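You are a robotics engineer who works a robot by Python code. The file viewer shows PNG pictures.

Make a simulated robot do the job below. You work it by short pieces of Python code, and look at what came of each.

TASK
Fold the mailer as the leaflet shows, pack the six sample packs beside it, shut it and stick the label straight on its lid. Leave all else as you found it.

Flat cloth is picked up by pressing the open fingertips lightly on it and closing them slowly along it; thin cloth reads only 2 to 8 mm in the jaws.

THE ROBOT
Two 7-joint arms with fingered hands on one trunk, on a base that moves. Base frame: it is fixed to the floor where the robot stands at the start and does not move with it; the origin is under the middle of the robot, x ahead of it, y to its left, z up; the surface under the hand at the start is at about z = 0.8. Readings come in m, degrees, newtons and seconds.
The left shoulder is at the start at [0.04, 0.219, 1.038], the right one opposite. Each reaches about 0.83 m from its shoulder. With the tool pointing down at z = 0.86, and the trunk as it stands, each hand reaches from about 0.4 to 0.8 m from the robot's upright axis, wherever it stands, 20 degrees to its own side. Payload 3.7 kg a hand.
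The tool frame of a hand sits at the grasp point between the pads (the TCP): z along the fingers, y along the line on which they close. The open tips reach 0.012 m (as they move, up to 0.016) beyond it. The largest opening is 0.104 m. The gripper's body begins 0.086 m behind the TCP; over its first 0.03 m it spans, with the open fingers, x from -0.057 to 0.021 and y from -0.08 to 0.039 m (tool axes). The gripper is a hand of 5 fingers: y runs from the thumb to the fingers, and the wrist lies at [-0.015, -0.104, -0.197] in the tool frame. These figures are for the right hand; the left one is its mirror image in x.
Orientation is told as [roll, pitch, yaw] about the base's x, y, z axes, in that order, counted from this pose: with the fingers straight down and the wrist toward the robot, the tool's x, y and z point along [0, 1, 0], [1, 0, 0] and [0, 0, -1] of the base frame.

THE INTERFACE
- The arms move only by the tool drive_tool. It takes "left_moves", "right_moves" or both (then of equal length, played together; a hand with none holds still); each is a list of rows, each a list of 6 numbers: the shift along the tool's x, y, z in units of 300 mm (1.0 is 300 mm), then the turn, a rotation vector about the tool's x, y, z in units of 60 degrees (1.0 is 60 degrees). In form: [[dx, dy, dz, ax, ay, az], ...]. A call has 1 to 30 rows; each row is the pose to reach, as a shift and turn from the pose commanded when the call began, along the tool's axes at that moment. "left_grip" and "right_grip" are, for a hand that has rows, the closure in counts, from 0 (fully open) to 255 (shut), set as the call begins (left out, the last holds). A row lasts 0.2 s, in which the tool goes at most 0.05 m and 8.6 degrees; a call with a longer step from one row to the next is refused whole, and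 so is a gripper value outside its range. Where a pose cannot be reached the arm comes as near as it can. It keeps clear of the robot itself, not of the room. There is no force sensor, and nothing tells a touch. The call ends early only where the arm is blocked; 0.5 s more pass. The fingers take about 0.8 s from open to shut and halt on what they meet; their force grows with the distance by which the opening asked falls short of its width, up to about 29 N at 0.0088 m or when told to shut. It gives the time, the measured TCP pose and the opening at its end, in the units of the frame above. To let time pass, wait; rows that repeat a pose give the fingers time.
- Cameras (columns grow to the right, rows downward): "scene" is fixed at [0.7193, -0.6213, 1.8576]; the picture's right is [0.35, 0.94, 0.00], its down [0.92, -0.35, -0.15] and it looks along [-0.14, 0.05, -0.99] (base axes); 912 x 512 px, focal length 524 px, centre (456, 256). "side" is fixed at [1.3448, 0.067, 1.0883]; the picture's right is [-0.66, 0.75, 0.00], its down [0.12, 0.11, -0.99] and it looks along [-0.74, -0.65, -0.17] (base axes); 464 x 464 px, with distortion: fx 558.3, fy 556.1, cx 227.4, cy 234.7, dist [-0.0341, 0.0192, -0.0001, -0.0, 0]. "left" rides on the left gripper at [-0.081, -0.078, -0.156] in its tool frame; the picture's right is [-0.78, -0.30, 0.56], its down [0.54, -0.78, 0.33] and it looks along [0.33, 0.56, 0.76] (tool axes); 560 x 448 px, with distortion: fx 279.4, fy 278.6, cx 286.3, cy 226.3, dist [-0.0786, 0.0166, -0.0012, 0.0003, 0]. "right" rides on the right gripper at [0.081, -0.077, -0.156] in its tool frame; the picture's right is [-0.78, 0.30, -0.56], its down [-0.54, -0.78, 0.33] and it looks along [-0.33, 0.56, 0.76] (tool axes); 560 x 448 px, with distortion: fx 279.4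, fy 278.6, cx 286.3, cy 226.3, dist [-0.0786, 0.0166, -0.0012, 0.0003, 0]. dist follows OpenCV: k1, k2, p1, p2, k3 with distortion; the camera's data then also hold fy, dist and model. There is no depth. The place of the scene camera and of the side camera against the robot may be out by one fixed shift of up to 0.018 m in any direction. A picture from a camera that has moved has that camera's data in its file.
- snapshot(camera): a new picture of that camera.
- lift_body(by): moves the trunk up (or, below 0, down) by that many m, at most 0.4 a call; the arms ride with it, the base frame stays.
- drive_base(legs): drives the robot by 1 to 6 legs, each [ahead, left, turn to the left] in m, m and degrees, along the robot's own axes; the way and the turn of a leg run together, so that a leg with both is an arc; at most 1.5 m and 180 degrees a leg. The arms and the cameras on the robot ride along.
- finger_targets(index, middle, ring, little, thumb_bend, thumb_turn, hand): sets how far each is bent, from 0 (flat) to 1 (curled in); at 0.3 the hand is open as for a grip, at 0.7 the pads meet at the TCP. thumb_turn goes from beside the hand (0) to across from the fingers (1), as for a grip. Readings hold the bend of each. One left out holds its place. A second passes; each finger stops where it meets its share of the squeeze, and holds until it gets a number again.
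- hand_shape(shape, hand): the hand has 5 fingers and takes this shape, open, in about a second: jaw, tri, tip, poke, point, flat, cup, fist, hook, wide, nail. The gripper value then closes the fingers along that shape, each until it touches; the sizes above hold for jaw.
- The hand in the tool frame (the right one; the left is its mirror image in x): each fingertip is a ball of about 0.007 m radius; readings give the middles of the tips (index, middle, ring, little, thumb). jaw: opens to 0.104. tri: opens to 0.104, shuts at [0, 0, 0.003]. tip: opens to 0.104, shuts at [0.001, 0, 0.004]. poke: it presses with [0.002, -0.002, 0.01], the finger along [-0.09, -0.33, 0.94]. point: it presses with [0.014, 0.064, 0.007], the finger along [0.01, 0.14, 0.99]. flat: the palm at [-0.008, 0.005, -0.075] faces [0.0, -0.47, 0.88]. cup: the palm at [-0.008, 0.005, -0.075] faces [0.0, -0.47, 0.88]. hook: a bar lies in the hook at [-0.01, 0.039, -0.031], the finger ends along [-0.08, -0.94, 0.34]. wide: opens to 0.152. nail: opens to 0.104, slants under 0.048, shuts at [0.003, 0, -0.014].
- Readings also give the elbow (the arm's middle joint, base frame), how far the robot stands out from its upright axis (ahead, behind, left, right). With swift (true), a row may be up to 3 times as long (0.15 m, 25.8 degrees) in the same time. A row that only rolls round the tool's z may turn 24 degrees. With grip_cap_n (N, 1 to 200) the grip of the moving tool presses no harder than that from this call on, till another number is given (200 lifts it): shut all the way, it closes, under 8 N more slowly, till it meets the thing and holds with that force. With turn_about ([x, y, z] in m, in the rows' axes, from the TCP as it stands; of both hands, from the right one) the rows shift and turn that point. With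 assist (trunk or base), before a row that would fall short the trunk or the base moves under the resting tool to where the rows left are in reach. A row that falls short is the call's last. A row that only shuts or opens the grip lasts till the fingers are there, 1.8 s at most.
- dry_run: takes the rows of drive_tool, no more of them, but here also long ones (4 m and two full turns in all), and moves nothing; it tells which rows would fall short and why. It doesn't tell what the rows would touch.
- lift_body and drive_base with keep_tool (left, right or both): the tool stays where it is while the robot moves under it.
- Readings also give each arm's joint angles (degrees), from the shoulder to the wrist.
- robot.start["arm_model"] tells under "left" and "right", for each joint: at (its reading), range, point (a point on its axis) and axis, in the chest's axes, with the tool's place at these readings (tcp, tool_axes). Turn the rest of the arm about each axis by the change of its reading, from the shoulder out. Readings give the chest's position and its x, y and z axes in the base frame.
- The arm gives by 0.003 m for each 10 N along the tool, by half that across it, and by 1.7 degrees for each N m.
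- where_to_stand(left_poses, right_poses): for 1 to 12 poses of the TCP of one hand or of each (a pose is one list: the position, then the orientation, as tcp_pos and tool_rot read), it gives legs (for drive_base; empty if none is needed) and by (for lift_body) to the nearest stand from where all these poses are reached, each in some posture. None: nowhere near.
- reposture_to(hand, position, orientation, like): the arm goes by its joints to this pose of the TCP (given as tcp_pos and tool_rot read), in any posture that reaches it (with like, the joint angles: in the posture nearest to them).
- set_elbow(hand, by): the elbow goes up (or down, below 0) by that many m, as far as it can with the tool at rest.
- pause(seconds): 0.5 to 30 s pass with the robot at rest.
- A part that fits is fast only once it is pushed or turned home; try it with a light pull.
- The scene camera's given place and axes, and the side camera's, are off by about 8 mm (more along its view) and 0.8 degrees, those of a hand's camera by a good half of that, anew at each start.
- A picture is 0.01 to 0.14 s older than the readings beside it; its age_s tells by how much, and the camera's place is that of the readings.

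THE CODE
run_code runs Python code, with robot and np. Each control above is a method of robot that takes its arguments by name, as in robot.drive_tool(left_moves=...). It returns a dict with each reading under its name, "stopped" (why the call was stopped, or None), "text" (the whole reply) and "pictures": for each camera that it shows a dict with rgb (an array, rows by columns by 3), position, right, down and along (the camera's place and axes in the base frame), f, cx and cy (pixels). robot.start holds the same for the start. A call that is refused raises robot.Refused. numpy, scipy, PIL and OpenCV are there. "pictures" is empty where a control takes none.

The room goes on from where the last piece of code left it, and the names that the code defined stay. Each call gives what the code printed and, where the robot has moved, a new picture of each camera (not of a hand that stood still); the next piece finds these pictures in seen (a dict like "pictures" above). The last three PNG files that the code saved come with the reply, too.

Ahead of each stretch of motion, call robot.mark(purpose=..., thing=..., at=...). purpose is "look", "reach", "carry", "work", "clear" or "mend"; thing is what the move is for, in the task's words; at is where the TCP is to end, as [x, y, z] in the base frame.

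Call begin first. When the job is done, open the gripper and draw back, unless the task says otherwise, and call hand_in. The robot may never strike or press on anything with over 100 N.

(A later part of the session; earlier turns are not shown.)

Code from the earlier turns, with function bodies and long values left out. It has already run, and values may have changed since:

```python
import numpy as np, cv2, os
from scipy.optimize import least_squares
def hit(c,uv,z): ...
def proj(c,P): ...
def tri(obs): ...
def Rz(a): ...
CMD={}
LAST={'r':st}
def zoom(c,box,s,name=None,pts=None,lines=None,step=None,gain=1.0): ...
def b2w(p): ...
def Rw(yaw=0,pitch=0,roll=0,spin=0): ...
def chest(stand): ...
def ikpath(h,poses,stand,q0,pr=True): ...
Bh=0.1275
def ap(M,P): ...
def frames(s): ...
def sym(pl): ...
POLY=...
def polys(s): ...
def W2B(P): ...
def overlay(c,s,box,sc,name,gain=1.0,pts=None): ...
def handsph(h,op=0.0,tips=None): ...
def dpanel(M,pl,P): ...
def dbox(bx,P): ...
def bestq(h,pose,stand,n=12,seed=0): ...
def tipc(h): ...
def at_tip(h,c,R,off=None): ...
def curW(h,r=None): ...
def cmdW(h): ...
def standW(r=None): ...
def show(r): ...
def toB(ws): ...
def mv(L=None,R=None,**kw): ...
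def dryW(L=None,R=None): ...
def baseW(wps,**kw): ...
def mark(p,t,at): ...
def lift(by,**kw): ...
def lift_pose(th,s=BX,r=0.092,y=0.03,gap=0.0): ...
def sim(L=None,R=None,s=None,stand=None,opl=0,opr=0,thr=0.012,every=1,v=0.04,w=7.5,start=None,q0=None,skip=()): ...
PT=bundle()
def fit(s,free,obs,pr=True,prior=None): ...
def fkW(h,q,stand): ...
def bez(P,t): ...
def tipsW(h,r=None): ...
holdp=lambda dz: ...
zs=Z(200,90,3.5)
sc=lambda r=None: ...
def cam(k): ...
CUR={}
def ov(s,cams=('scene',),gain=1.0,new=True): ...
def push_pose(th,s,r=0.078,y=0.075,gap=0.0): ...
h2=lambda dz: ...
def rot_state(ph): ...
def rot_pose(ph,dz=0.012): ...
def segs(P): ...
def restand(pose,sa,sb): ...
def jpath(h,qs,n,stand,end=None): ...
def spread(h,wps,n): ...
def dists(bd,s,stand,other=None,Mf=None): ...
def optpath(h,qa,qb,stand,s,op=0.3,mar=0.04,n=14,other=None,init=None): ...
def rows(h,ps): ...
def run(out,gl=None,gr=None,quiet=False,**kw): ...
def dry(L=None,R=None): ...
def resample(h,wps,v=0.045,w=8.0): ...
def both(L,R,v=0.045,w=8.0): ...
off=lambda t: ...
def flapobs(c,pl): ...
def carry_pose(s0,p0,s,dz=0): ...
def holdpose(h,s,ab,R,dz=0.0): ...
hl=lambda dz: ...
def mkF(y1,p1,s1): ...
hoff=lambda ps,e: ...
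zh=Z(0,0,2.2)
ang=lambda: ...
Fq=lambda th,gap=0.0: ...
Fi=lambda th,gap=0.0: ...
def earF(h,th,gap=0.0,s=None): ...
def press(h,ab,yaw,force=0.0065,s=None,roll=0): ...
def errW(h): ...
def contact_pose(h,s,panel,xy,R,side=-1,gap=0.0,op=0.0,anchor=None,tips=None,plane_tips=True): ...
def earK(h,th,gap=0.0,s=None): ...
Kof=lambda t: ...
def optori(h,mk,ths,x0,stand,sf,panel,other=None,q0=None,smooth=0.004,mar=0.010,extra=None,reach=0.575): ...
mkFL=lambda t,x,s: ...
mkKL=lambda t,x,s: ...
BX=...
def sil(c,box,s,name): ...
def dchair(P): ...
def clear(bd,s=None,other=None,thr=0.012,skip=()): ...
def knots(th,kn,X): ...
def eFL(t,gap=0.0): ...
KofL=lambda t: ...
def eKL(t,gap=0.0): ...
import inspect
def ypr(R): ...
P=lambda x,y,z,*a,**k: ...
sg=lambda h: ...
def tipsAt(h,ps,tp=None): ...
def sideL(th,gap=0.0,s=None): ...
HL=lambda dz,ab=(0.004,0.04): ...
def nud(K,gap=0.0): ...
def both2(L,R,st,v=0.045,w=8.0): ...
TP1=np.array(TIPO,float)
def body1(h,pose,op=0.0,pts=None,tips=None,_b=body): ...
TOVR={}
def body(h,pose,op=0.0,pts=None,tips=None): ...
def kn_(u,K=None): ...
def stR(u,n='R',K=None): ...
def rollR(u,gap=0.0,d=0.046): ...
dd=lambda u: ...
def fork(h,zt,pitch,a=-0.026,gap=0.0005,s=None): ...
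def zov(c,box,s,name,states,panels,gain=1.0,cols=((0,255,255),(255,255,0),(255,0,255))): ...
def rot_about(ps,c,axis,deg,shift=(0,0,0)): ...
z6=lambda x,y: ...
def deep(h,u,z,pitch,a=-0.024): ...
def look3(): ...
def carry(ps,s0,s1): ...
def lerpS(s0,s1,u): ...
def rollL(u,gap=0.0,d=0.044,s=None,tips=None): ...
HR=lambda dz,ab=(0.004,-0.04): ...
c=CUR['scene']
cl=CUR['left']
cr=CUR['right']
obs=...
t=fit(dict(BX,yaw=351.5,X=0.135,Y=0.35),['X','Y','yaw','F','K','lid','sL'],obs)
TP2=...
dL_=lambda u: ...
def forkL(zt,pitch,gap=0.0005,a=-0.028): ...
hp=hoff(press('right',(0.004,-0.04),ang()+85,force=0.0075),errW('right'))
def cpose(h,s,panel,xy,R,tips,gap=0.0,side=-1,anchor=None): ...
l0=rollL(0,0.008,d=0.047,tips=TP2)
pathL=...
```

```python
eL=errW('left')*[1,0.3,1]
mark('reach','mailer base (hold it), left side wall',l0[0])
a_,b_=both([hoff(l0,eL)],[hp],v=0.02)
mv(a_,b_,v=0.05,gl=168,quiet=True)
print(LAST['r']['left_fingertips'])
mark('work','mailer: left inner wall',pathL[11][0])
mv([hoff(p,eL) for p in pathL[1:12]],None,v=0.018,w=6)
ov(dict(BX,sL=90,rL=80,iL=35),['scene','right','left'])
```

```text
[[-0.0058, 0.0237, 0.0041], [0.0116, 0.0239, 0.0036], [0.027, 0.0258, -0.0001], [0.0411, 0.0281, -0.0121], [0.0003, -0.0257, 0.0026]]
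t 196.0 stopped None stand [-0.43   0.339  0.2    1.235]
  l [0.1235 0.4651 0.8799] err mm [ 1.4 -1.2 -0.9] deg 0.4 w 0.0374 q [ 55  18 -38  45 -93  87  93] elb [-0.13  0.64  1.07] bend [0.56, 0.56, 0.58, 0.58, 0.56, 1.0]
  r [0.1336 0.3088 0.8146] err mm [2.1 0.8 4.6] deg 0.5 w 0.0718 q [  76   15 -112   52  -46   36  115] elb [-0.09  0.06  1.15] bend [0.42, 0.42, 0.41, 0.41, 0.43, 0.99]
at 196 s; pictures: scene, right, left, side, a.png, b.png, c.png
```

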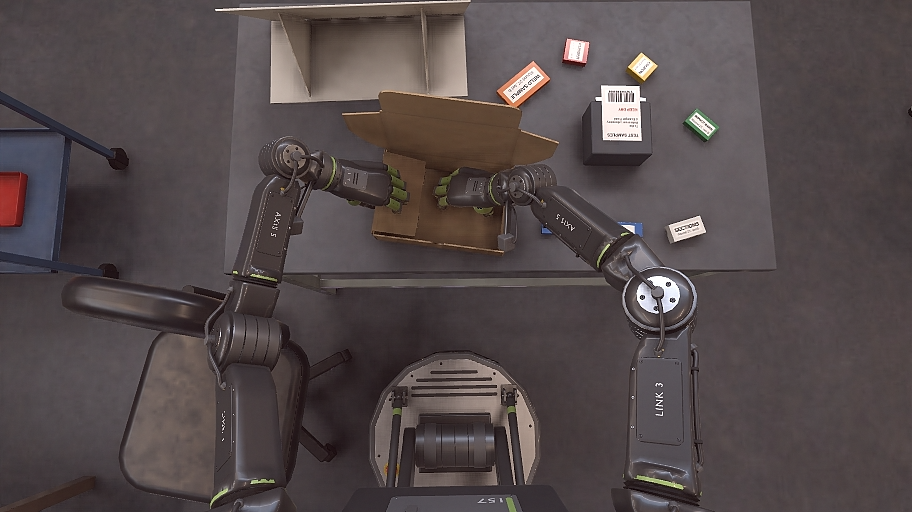

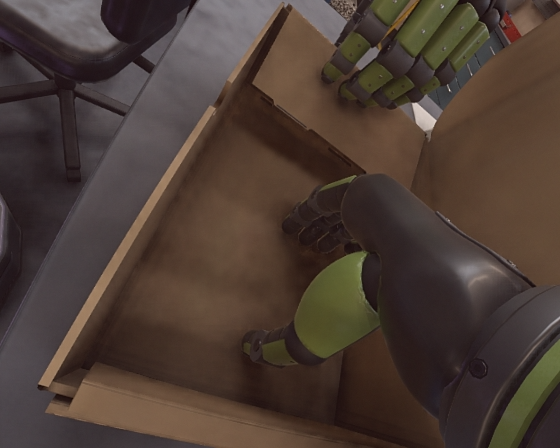

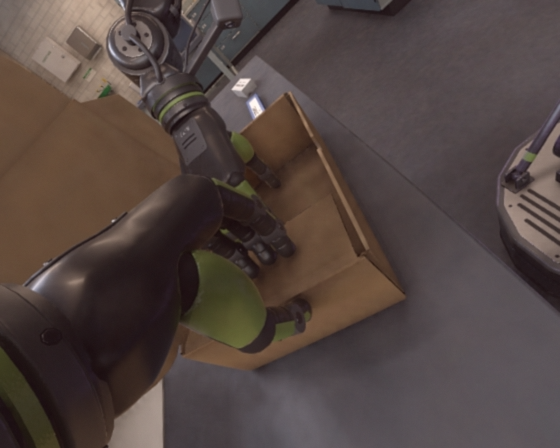

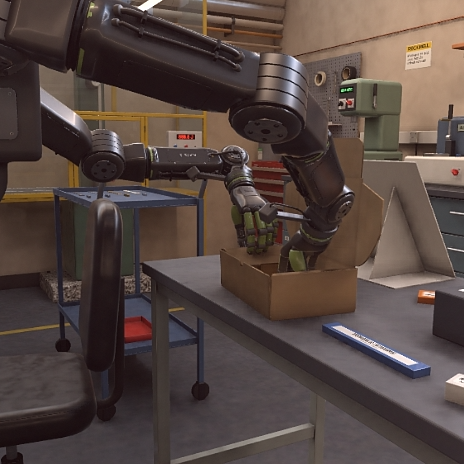

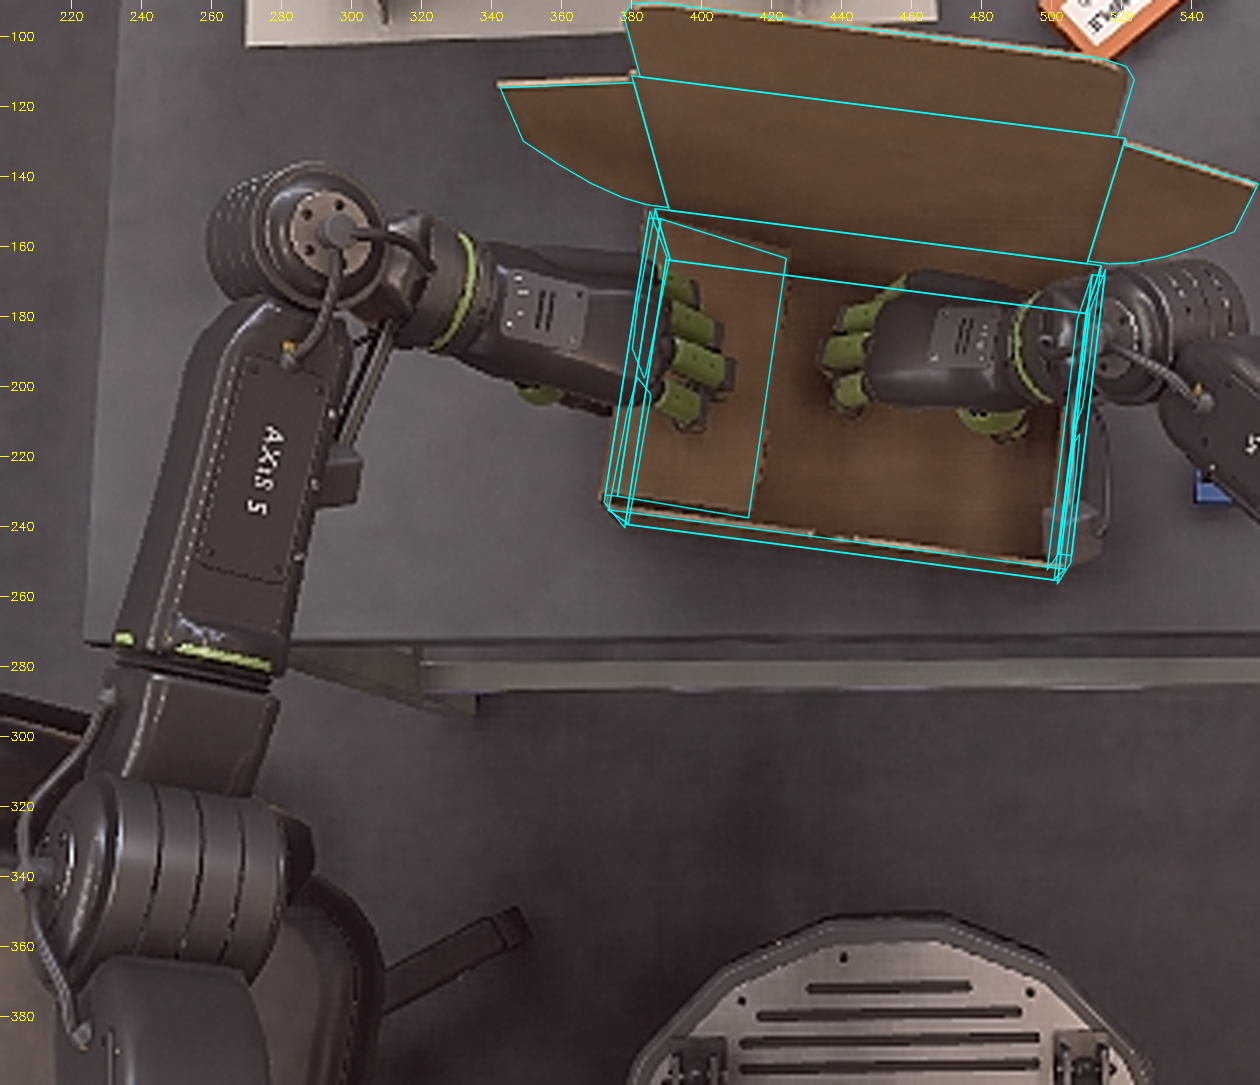

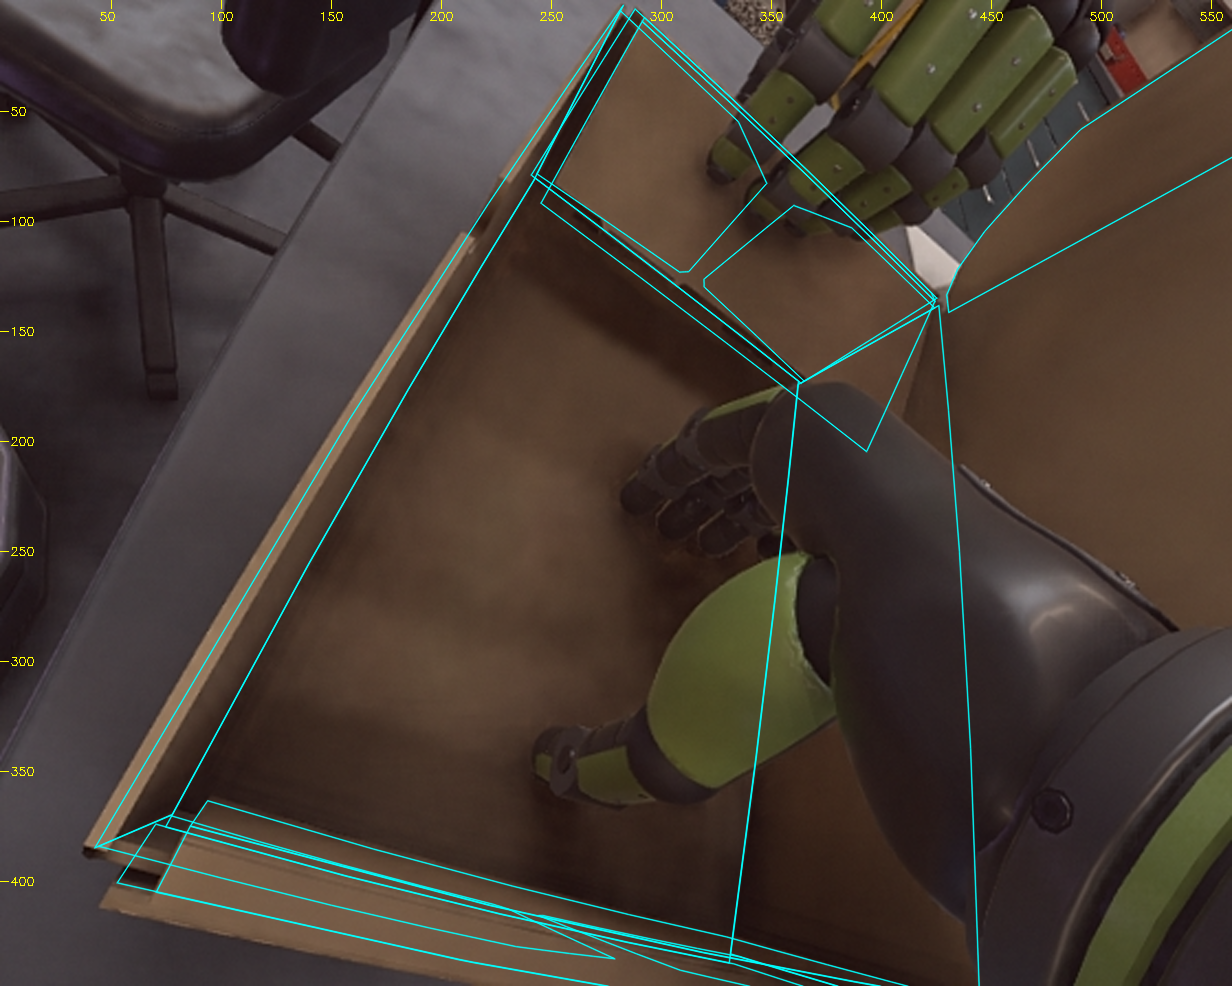

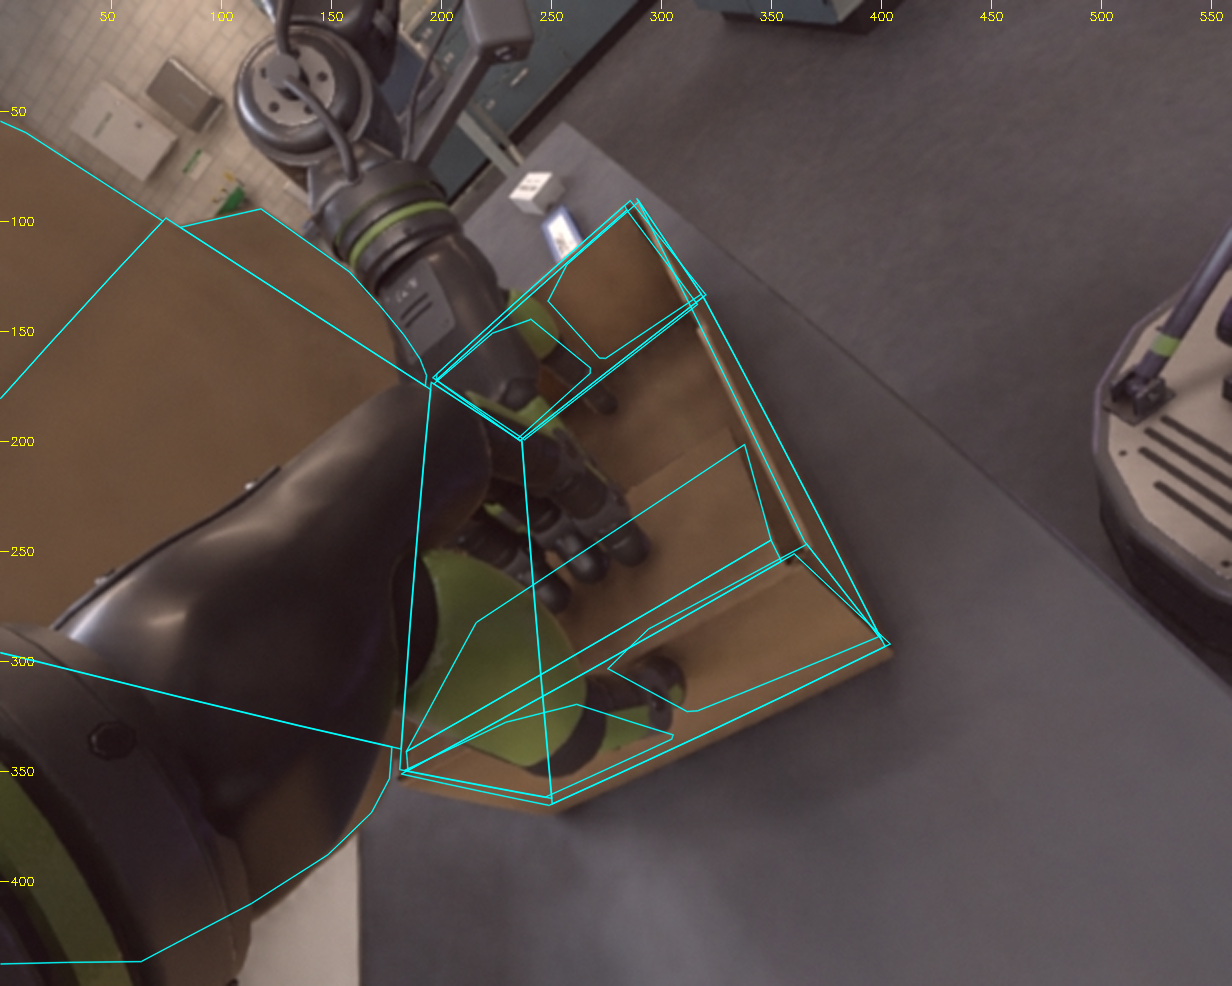

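```python
bY=frames(BX)['base'][:3,1]
dn=[hoff(p,eL) for p in (forkL(0.05,7,0.002),forkL(0.032,5,0.002),forkL(0.0145,3,0.002))]
mark('work','mailer: left inner wall, tabs into slots',dn[-1][0]+0.018*bY)
mv(dn,None,v=0.013,w=5);print(tipsW('left'))
p0=dn[-1]
sq=[(p0[0]+bY*0.019*k/6+[0,0,0.002*k/6],p0[1]) for k in range(1,7)]
mv(sq+[sq[-1]],None,gl=255);print(tipsW('left'))
for k in('scene','left','right'): CUR[k]=cam(k)
zoom(CUR['right'],(200,0,460,220),4.5,'a.png',gain=1.8)
zov(CUR['scene'],(350,130,550,270),6,'b.png',[dict(BX,sL=90,rL=90,iL=90)],['base','sL','iL','F','K'],1.6)
```

```text
t 198.0 stopped None stand [-0.43   0.339  0.2    1.235]
  l [0.1255 0.4633 0.8248] err mm [ 3.5 -2.3 -1.5] deg 0.6 w 0.0354 q [ 54  15 -42  40 -98  82  89] elb [-0.13  0.63  1.06] bend [0.57, 0.57, 0.59, 0.6, 0.56, 1.0]
  r [0.1336 0.3082 0.8146] err mm [2.1 0.3 4.6] deg 0.4 w 0.0725 q [  76   14 -113   52  -46   36  115] elb [-0.09  0.06  1.15] bend [0.43, 0.42, 0.41, 0.41, 0.43, 0.99]
[[0.1162 0.44   0.8229]
 [0.1327 0.4382 0.8217]
 [0.1496 0.4378 0.8268]
 [0.1643 0.4357 0.8384]
 [0.1293 0.4885 0.8208]]
t 200.3 stopped None stand [-0.429  0.34   0.2    1.234]
  l [0.1272 0.4837 0.8235] err mm [ 2.5 -0.7 -4.8] deg 0.2 w 0.0168 q [ 55  16 -42  38 -98  82  87] elb [-0.14  0.63  1.07] bend [0.69, 0.67, 0.66, 0.66, 0.66, 1.0]
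  r [0.135  0.3113 0.8147] err mm [3.5 3.4 4.7] deg 0.4 w 0.0713 q [  76   15 -113   52  -46   36  115] elb [-0.09  0.06  1.15] bend [0.42, 0.42, 0.41, 0.41, 0.44, 0.99]
[[0.1215 0.4724 0.8226]
 [0.1356 0.4692 0.8223]
 [0.1529 0.4662 0.8249]
 [0.1681 0.4642 0.8357]
 [0.1287 0.4917 0.8221]]
at 201 s; pictures: scene, left, side, a.png, b.png
```

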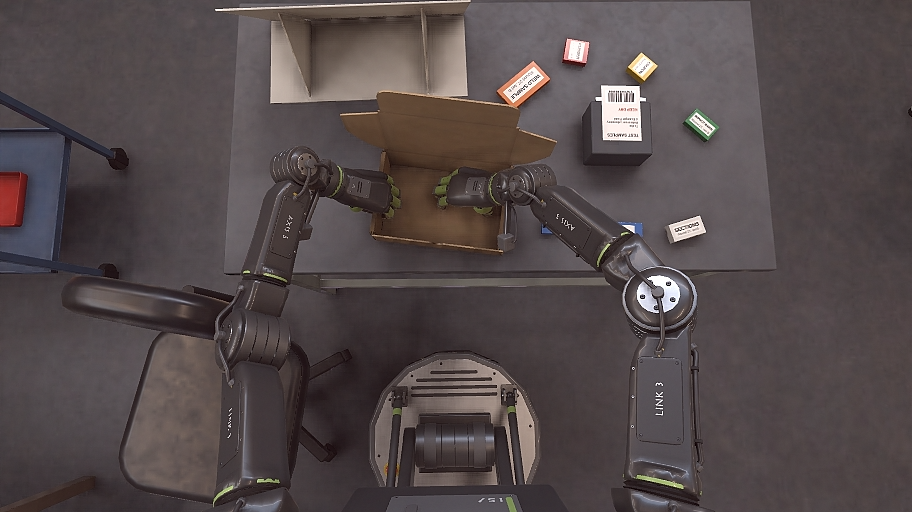

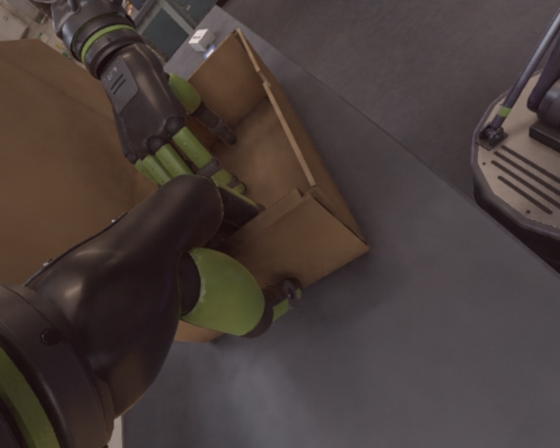

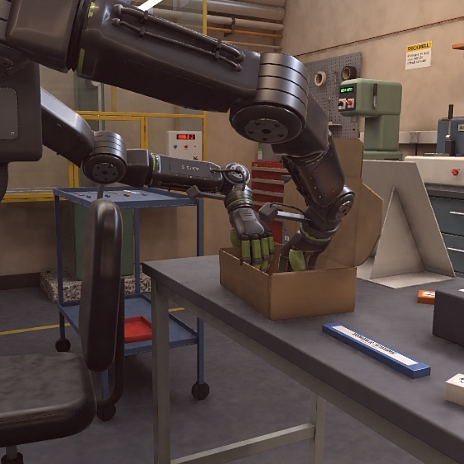

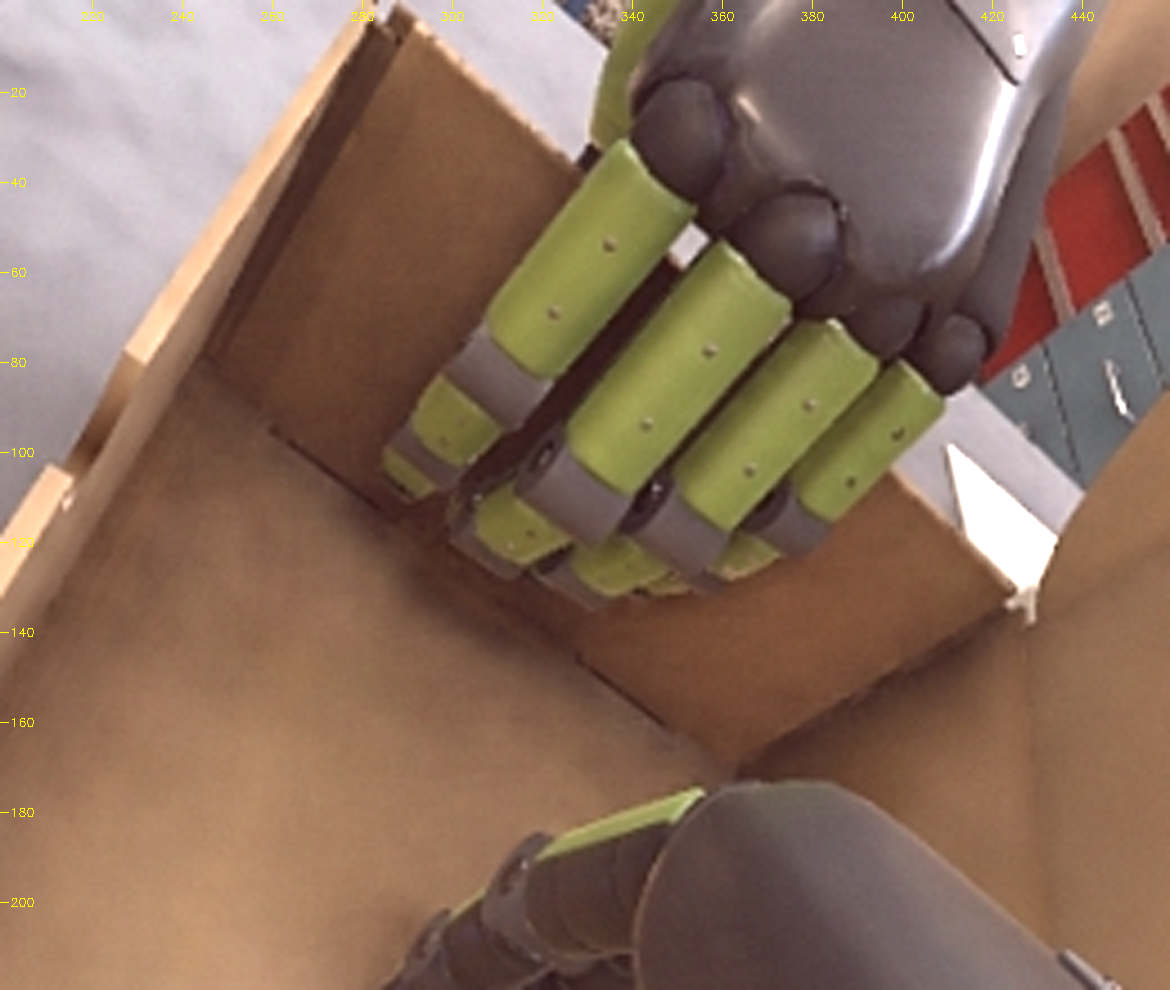

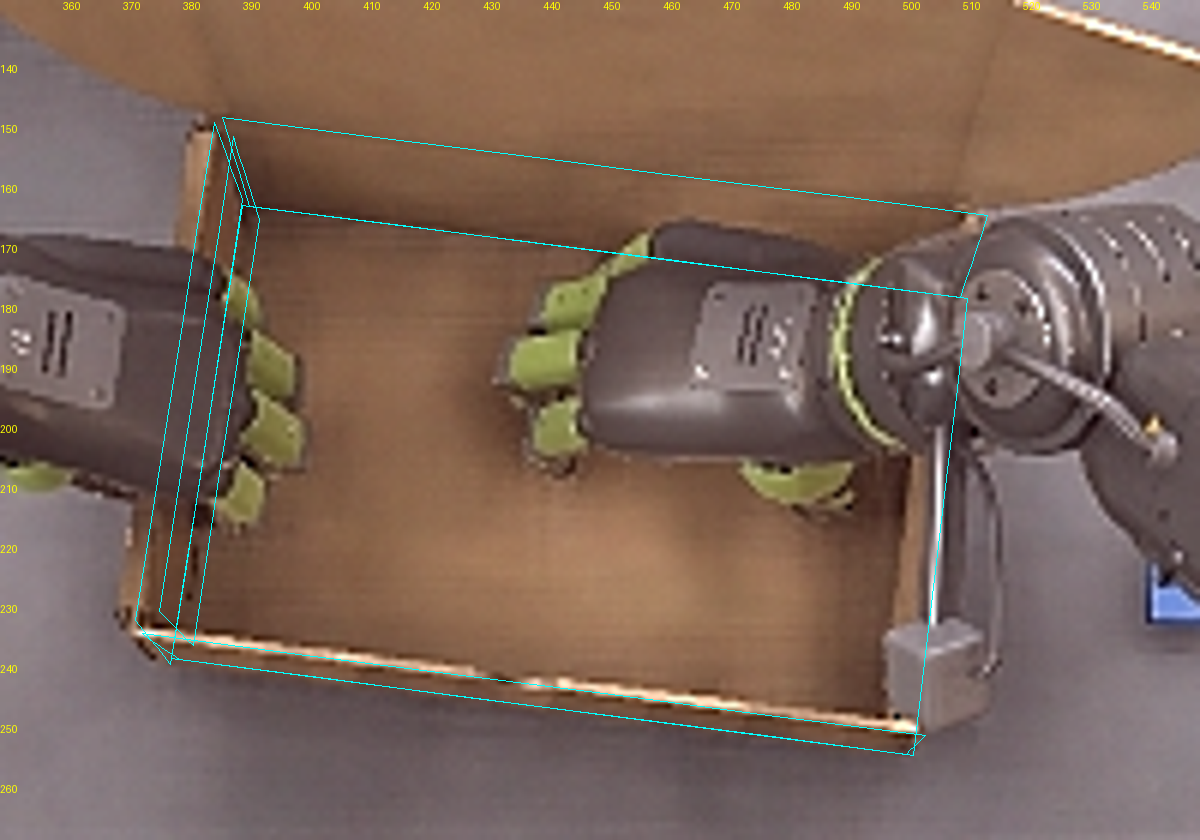

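```python
def avg(k,n=4):
    cs=[cam(k) for _ in range(n)];return dict(cs[0],rgb=np.mean([c['rgb'].astype(float) for c in cs],0).astype(np.uint8))
SC=avg('scene');SD=avg('side')
zov(SC,(485,25,665,120),7,'a.png',[],[],1.2)
zov(SC,(530,95,730,255),6,'b.png',[],[],1.2)
zov(SD,(300,240,464,420),6,'c.png',[],[],1.3)
for k,v in PT.items(): print(k,b2w(v).round(4))
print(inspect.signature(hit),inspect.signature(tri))
```

```text
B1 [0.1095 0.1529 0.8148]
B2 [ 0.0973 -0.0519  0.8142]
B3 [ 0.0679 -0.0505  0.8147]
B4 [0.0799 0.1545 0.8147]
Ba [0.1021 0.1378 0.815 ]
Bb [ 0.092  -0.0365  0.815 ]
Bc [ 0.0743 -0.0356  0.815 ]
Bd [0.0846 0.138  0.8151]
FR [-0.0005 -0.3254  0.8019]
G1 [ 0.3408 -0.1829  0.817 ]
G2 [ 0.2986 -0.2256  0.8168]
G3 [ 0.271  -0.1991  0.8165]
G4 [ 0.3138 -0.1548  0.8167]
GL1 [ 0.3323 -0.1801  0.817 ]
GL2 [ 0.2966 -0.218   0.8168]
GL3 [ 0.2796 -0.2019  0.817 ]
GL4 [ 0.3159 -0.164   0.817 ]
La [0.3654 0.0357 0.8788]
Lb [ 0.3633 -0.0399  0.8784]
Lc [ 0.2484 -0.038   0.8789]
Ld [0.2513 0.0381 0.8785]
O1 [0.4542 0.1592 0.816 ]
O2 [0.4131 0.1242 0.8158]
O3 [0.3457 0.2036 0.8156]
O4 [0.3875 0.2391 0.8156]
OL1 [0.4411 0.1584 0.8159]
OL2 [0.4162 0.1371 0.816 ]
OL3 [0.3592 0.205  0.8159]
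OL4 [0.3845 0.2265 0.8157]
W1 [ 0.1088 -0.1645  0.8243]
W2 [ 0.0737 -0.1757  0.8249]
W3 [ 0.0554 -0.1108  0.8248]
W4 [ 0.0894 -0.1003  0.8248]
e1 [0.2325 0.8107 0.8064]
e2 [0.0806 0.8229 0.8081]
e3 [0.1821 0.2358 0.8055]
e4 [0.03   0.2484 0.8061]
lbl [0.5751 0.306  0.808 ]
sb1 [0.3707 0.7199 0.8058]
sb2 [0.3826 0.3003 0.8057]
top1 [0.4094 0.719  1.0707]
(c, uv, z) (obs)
at 201 s; pictures: a.png, b.png, c.png
```

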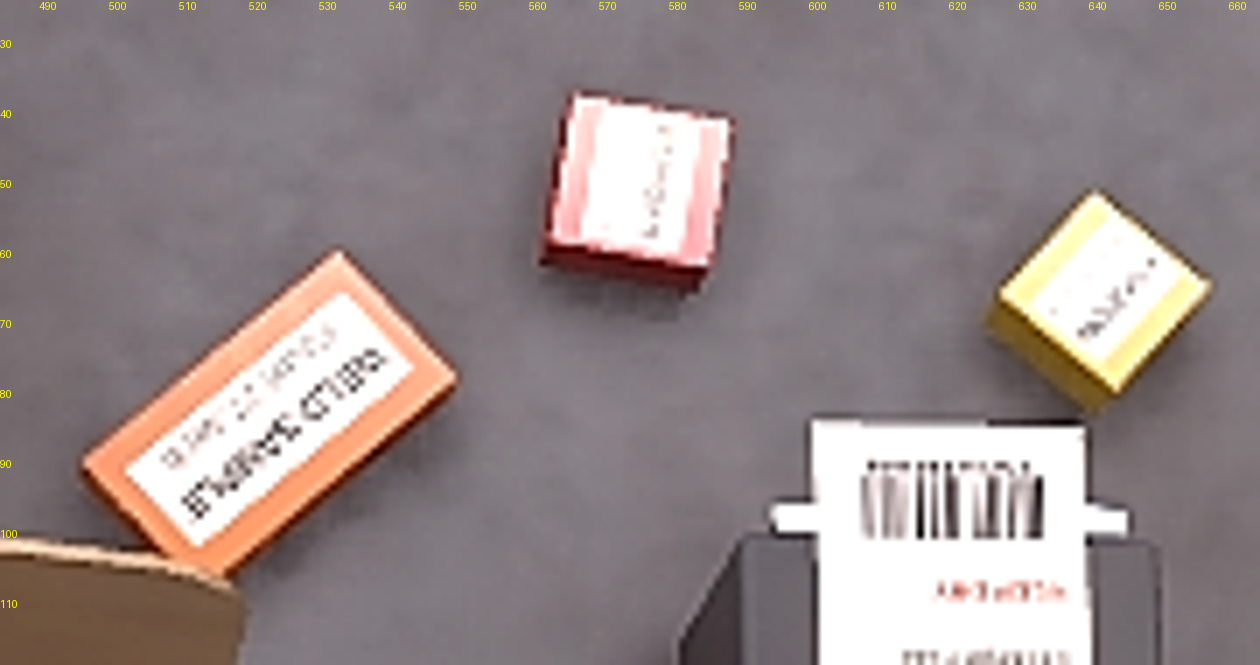

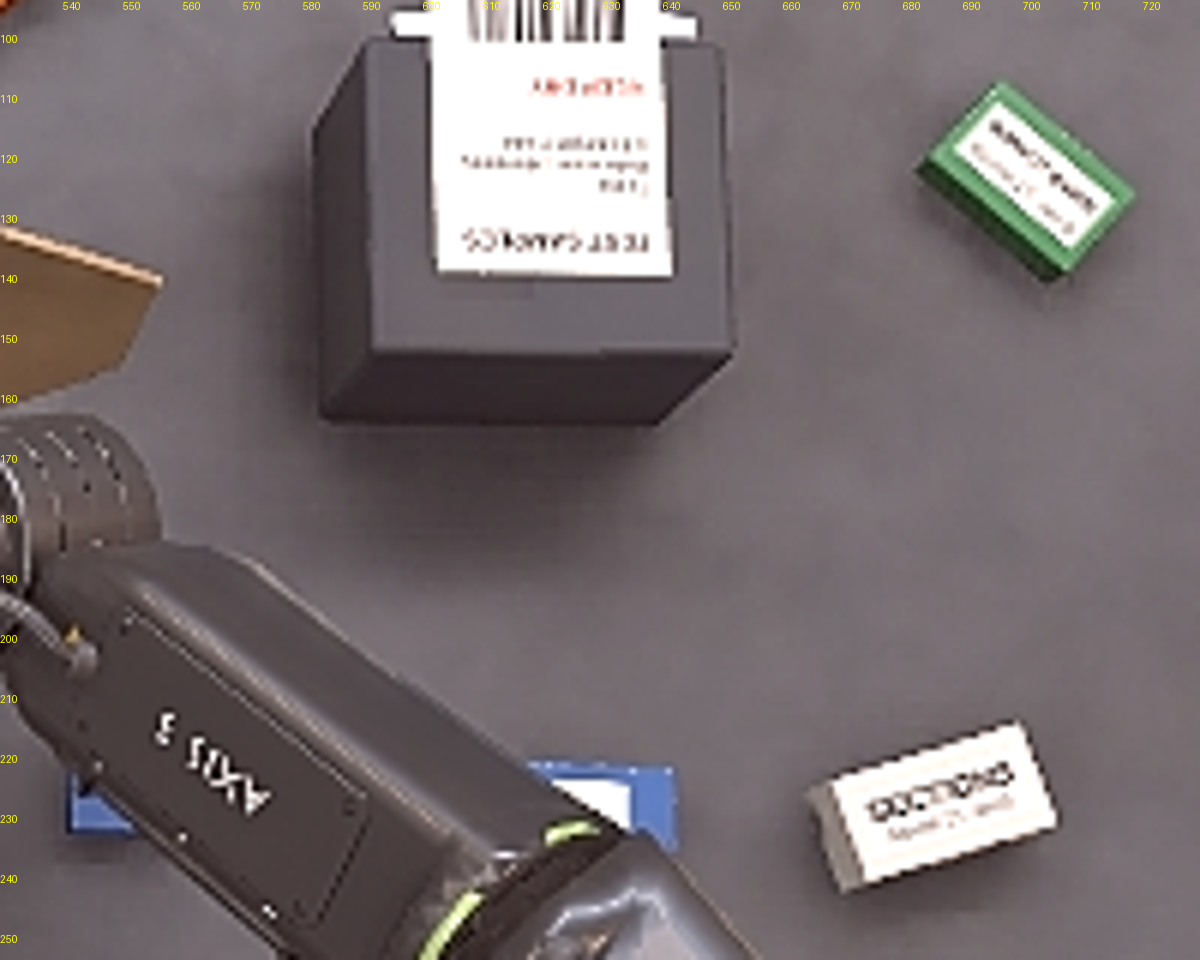

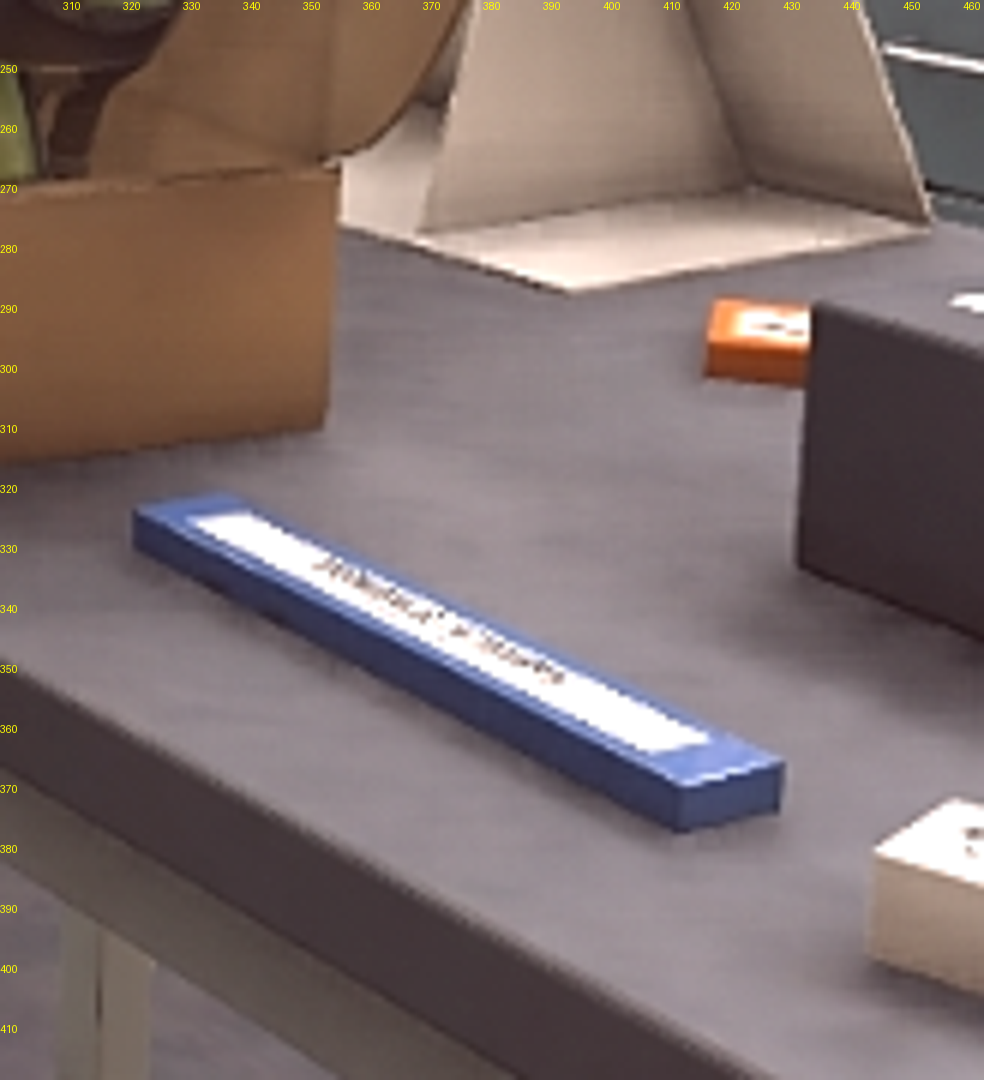

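```python
ZT=0.8035
def cub(p):
    "corners of a pack: 4 top, 4 bottom; p = X,Y,yaw of the long side,length,width,height,z of the bottom"
    Q=np.array([[1,1],[1,-1],[-1,-1],[-1,1]])*[p[3]/2,p[4]/2]@Rz(p[2])[:2,:2].T+p[:2];z0=p[6] if len(p)>6 else ZT
    return np.vstack([np.c_[Q,np.full(4,z0+p[5])],np.c_[Q,np.full(4,z0)]])
def fitpack(p0,obs,fixed=()):
    p0=np.array(p0,float);sc=np.array([1e3,1e3,1,1e3,1e3,1e3]);fr=[i for i in range(6) if i not in fixed]
    def mk(x): p=p0.copy();p[fr]=x/sc[fr];return p
    def res(x):
        C=W2B(cub(mk(x)));o=[]
        for c,lv,px in obs:
            q=proj(c,C[:4] if lv=='t' else C[4:]);d=q-np.array(px);o.append(d[np.argmin(np.linalg.norm(d,axis=1))])
        return np.ravel(o)
    r=least_squares(res,p0[fr]*sc[fr],loss='soft_l1');p=mk(r.x);print(p.round(4),np.linalg.norm(r.fun.reshape(-1,2),axis=1).round(1));return p
za=lambda x,y:(485+x/7-0.5,25+y/7-0.5);zb=lambda x,y:(530+x/6-0.5,95+y/6-0.5)
PK={}
PK['red']=fitpack([0.48,0.08,-8,0.047,0.047,0.02],[(SC,'t',za(572,92)),(SC,'t',za(735,119)),(SC,'t',za(712,266)),(SC,'t',za(548,240)),(SC,'b',za(539,264)),(SC,'b',za(700,293))])
PK['yellow']=fitpack([0.45,-0.06,-43,0.043,0.043,0.02],[(SC,'t',za(1096,188)),(SC,'t',za(1213,286)),(SC,'t',za(1116,394)),(SC,'t',za(996,294)),(SC,'b',za(983,320)),(SC,'b',za(1096,417))])
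PK['orange']=fitpack([0.40,0.18,-50,0.104,0.054,0.0125],[(SC,'t',za(339,250)),(SC,'t',za(460,378)),(SC,'t',za(80,463))],fixed=(5,))
PK['green']=fitpack([0.305,-0.19,45,0.061,0.04,0.0135],[(SC,'t',zb(1001,80)),(SC,'t',zb(1137,193)),(SC,'t',zb(1066,270)),(SC,'t',zb(929,155)),(SC,'b',zb(916,170)),(SC,'b',zb(1050,284))])
PK['white']=fitpack([0.08,-0.138,106,0.066,0.037,0.021],[(SC,'t',zb(1020,720)),(SC,'t',zb(1059,822)),(SC,'t',zb(864,883)),(SC,'t',zb(827,781)),(SC,'b',zb(809,794)),(SC,'b',zb(843,895))])
B=np.array([b2w(PT[k]) for k in('B1','B2','B3','B4')]);e=(B[0]+B[3]-B[1]-B[2])/2
PK['blue']=np.array([*B.mean(0)[:2],np.degrees(np.arctan2(e[1],e[0])),np.linalg.norm(e),0.0296,0.0112]);print(PK['blue'])
for k in 'GOW':
    Q=np.array([b2w(PT[k+str(i)]) for i in(1,2,3,4)]);print(k,Q.mean(0).round(4))
```

```text
[  0.475    0.0654 -11.0434   0.0492   0.0505   0.0151] [0.  0.  0.1 0.1 0.1 0.1]
[  0.4367  -0.0741 -43.6328   0.0472   0.0467   0.0153] [0.1 0.1 0.2 0.2 0.3 0.2]
[  0.3995   0.1813 -50.0312   0.1057   0.0549   0.0125] [0. 0. 0.]
[ 0.3076 -0.1916 45.9347  0.0615  0.039   0.0121] [0.2 0.1 0.1 0.3 0.1 0.1]
[  0.0831  -0.1394 106.618    0.0703   0.0366   0.0176] [0.2 0.1 0.3 0.2 0.5 0.4]
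[ 0.0886  0.0513 86.6247  0.2052  0.0296  0.0112]
G [ 0.306  -0.1906  0.8168]
O [0.4001 0.1815 0.8158]
W [ 0.0818 -0.1378  0.8247]
at 201 s; pictures: none, as the robot has not moved
```

```python
BX.update(sL=88,rL=92,iL=88,sR=88,rR=92,iR=88,eFL=90,eKL=90,Y=BX['Y']+0.003)
cL=cmdW('left');cR=cmdW('right')
def above(p,z,hd): return (np.array([p[0],p[1],z]),Rw(yaw=hd))
Lw=[(cL[0]+[0,-0.002,0.002],cL[1]),(cL[0]+[0,-0.003,0.035],cL[1]),(cL[0]+[-0.002,0.0,0.075],cL[1]),P(0.10,0.51,0.925,-90,6),P(0.0,0.565,0.935,-66,12),P(-0.11,0.60,0.925,-42,18)]
hb=above(PK['blue'],0.875,PK['blue'][2]-90)
Rw_=[(cR[0]+[0,0,0.004],cR[1]),(cR[0]+[0,0,0.045],cR[1]),(cR[0]+[-0.004,-0.004,0.088],cR[1]),P(0.112,0.26,0.918,66,2),P(0.095,0.15,0.915,32,0),P(0.089,0.07,0.895,4,0),hb]
a_,b_=both(Lw[3:],Rw_[3:]) if False else (None,None)
a2,b2=both2(Lw[3:],Rw_[3:],{'left':Lw[2],'right':Rw_[2]})
a_=Lw[:3]+a2;b_=Rw_[:3]+b2
q=sim(a_,b_,BX,opl=0.35,opr=0.73,v=0.05,w=8.5,thr=0.015)
print(dryW(a_,b_))
```

```text
0 l [0.125 0.482 0.83 ] [ 54  17 -43  41 -97  82  90] table/tip:12 base/tip:11 eFL/palm:15 sL/palm:13 rL/palm:12 iL/tip:12 iL/palm:12 | r [0.132 0.308 0.814] [  75   16 -111   53  -48   36  116] table/tip:-3 base/tip:-5
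1 l [0.125 0.481 0.863] [ 55  20 -44  48 -95  84  95] sL/tip:14 iL/tip:15 | r [0.132 0.308 0.855] [  81   19 -112   60  -50   37  122] 
2 l [0.123 0.484 0.903] [ 57  23 -45  54 -93  87 101]  | r [0.128 0.304 0.898] [  86   22 -112   67  -52   38  128] 
3 l [0.108 0.501 0.918] [ 54  29 -43  65 -90  85 108]  | r [0.117 0.274 0.912] [  91   29 -117   78  -56   31  138] sR/tip:14 rR/tip:14 iR/tip:14
4 l [0.09  0.516 0.926] [ 49  35 -40  74 -89  82 114]  | r [0.11  0.248 0.918] [  97   33 -125   85  -58   23  148] 
5 l [0.069 0.527 0.928] [ 43  40 -38  83 -88  78 120]  | r [0.106 0.224 0.917] [ 104   32 -137   89  -53   14  154] 
6 l [0.048 0.539 0.93 ] [ 38  46 -34  92 -88  73 125]  | r [0.103 0.2   0.916] [ 109   31 -143   93  -60    8  168] ERR0.022 
7 l [0.027 0.55  0.932] [ 31  51 -31  99 -87  67 130]  | r [0.099 0.177 0.916] [ 117   30 -143  100   29   -2   89] ERR0.133 
8 l [0.006 0.562 0.934] [ 24  57 -27 106 -87  61 134]  | r [0.096 0.153 0.915] [ 102   45 -131  100   67  -23   39] 
9 l [-0.017  0.57   0.933] [ 15  63 -23 112 -87  53 138]  | r [0.094 0.132 0.911] [  97   51 -124  101   59  -30   46] 
10 l [-0.04   0.578  0.931] [  4  70 -19 119 -87  42 143]  | r [0.092 0.111 0.905] [  92   54 -118  103   52  -35   54] 
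11 l [-0.064  0.585  0.929] [ -2  83 -24 124 -85  23 146]  | r [0.091 0.091 0.9  ] [  88   57 -114  104   48  -40   60] 
12 l [-0.087  0.593  0.927] [-27  99 -14 129 -70  -1 138]  | r [0.089 0.07  0.895] [  85   58 -111  104   44  -44   66] 
13 l [-0.11   0.6    0.925] [-16 103 -33 133 -69 -11 136]  | r [0.089 0.051 0.875] [  80   59 -109  102   39  -47   74] 
DRY: right hand would fall short: row 13, 14 (row 13: joint 5, 7 at its end (1 is at the shoulder); short by 0.008 m and 4.0 degrees; another posture of the arm reaches the last pose; with assist the robot looks for a place from which the rows are in reach)
False
at 201 s; pictures: scene, side
```

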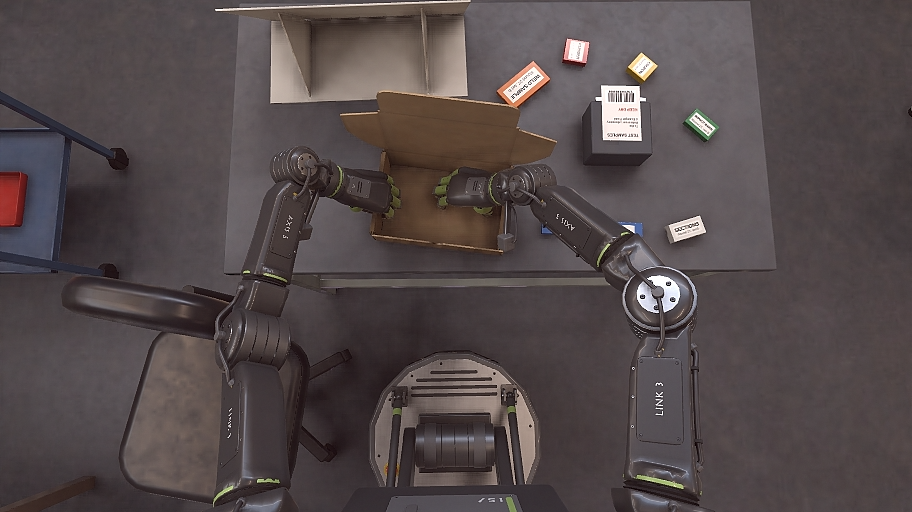

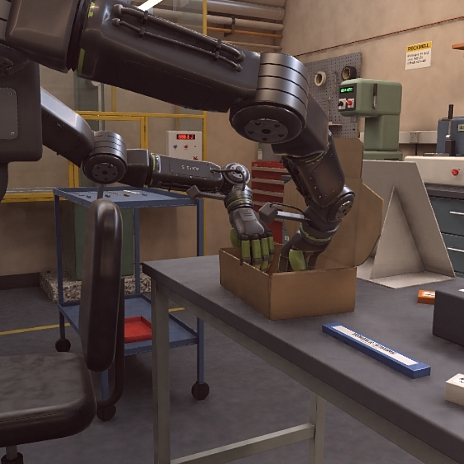

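```python
stn=standW();qn={h:np.array(LAST['r'][h+'_joint angles']) for h in('left','right')}
qs=ikpath('right',Rw_[:3],stn,qn['right'],False)[-1][0]
qt=ikpath('right',[hb],stn,np.array([70,55,-105,100,-20,-40,110.]))[0][0]
def jp(h,p0,qs,n,end):
    sv=CMD[h];CMD[h]=toB([p0])[0]
    try: return jpath(h,qs,n,standW(),end)
    finally: CMD[h]=sv
pp=jp('right',Rw_[2],[qs,qt],11,hb)
for p in pp: print(p[0].round(3),ypr(p[1]))
qsl=ikpath('left',Lw[:4],stn,qn['left'],False)[-1][0]
qtl=ikpath('left',[Lw[-1]],stn,np.array([50,75,-105,125,-40,-20,110.]))[0][0]
pl=jp('left',Lw[3],[qsl,qtl],10,Lw[-1])
for p in pl: print(p[0].round(3),ypr(p[1]))
```

```text
[0.089 0.051 0.875] err 0.000 [  85   58 -115  102   39  -45   77] elb [-0.2  -0.14  1.21] wr [-0.02  0.04  1.07]
[0.135 0.311 0.911] [72.  9.  0.]
[0.145 0.31  0.924] [67. 15.  1.]
[0.158 0.301 0.936] [60. 21.  2.]
[0.171 0.283 0.945] [51. 24.  3.]
[0.182 0.258 0.949] [42. 26.  4.]
[0.188 0.227 0.947] [33. 26.  6.]
[0.187 0.192 0.939] [24. 24.  6.]
[0.178 0.154 0.926] [16. 20.  6.]
[0.158 0.117 0.91 ] [ 8. 15.  5.]
[0.129 0.082 0.892] [2. 8. 3.]
[0.089 0.051 0.875] [-3. -0.  0.]
[-0.11   0.6    0.925] err 0.000 [ 33  97 -76 133 -10  -4  74] elb [-0.4   0.88  1.25] wr [-0.22  0.72  1.08]
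[0.095 0.512 0.931] [-91.  11.   6.]
[0.083 0.514 0.937] [-91.  15.  10.]
[0.067 0.514 0.943] [-91.  19.  13.]
[0.047 0.517 0.948] [-88.  23.  15.]
[0.026 0.521 0.951] [-85.  27.  15.]
[0.003 0.529 0.952] [-79.  29.  13.]
[-0.02   0.541  0.95 ] [-71.  30.  10.]
[-0.045  0.557  0.944] [-61.  28.   6.]
[-0.074  0.577  0.936] [-51.  24.   3.]
[-0.11   0.6    0.925] [-42.  18.   0.]
at 201 s; pictures: none, as the robot has not moved
```

```python
def boxpose(a,b,z,hd=0,pitch=0): return (ap(frames(BX)['base'],[a,b,0])[0]*[1,1,0]+[0,0,z],Rw(yaw=ang()+hd,pitch=pitch))
gB=above(PK['blue'],0.815,PK['blue'][2]-90)
tail=[gB,above(PK['blue'],0.91,-4),boxpose(0.028,0,0.915),boxpose(0.028,0,0.818)]
res={}
for pm in (6,10,14,18):
    Rm=[P(0.108,0.26,0.92,66,pm*0.6),P(0.098,0.19,0.92,46,pm),P(0.092,0.12,0.915,24,pm),P(0.089,0.07,0.895,6,pm*0.5),hb]
    a2,b2=both2(Lw[3:],Rm,{'left':Lw[2],'right':Rw_[2]});res[pm]=(Lw[:3]+a2,Rw_[:3]+b2)
    o=ikpath('right',res[pm][1],stn,qn['right'],False);print(pm,[tuple(x[0][4:].round().astype(int).tolist()) for x in o[3:]])
    print(dryW(res[pm][0]+[Lw[-1]]*4,res[pm][1]+tail))
```

```text
6 [(-56, 30, 138), (-57, 21, 146), (-51, 10, 149), (-35, 1, 141), (66, -17, 32), (55, -24, 42), (48, -30, 50), (43, -35, 56), (40, -40, 62), (39, -44, 67), (39, -48, 72)]
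DRY: right hand would fall short: row 13, 14, 15, 16, 17, 18 (row 13: joint 5, 7 at its end (1 is at the shoulder); short by 0.004 m and 2.0 degrees; another posture of the arm reaches the last pose; with assist the robot looks for a place from which the rows are in reach)
False
10 [(-55, 29, 136), (-56, 20, 143), (-49, 9, 144), (-15, -1, 117), (54, -14, 40), (45, -22, 48), (38, -28, 56), (36, -34, 61), (35, -39, 65), (36, -44, 69), (39, -48, 71)]
DRY: every row is in reach
True
14 [(-54, 29, 134), (-56, 20, 140), (-48, 8, 140), (-15, -2, 112), (36, -11, 57), (31, -19, 60), (26, -26, 65), (27, -32, 68), (29, -38, 70), (33, -44, 72), (39, -48, 72)]
DRY: every row is in reach
True
18 [(-53, 30, 131), (-54, 22, 134), (-50, 11, 136), (-33, 1, 123), (5, -6, 85), (8, -13, 82), (9, -20, 81), (12, -27, 81), (18, -33, 79), (23, -38, 78), (31, -43, 76), (39, -47, 74)]
DRY: every row is in reach
True
at 201 s; pictures: scene, side
```

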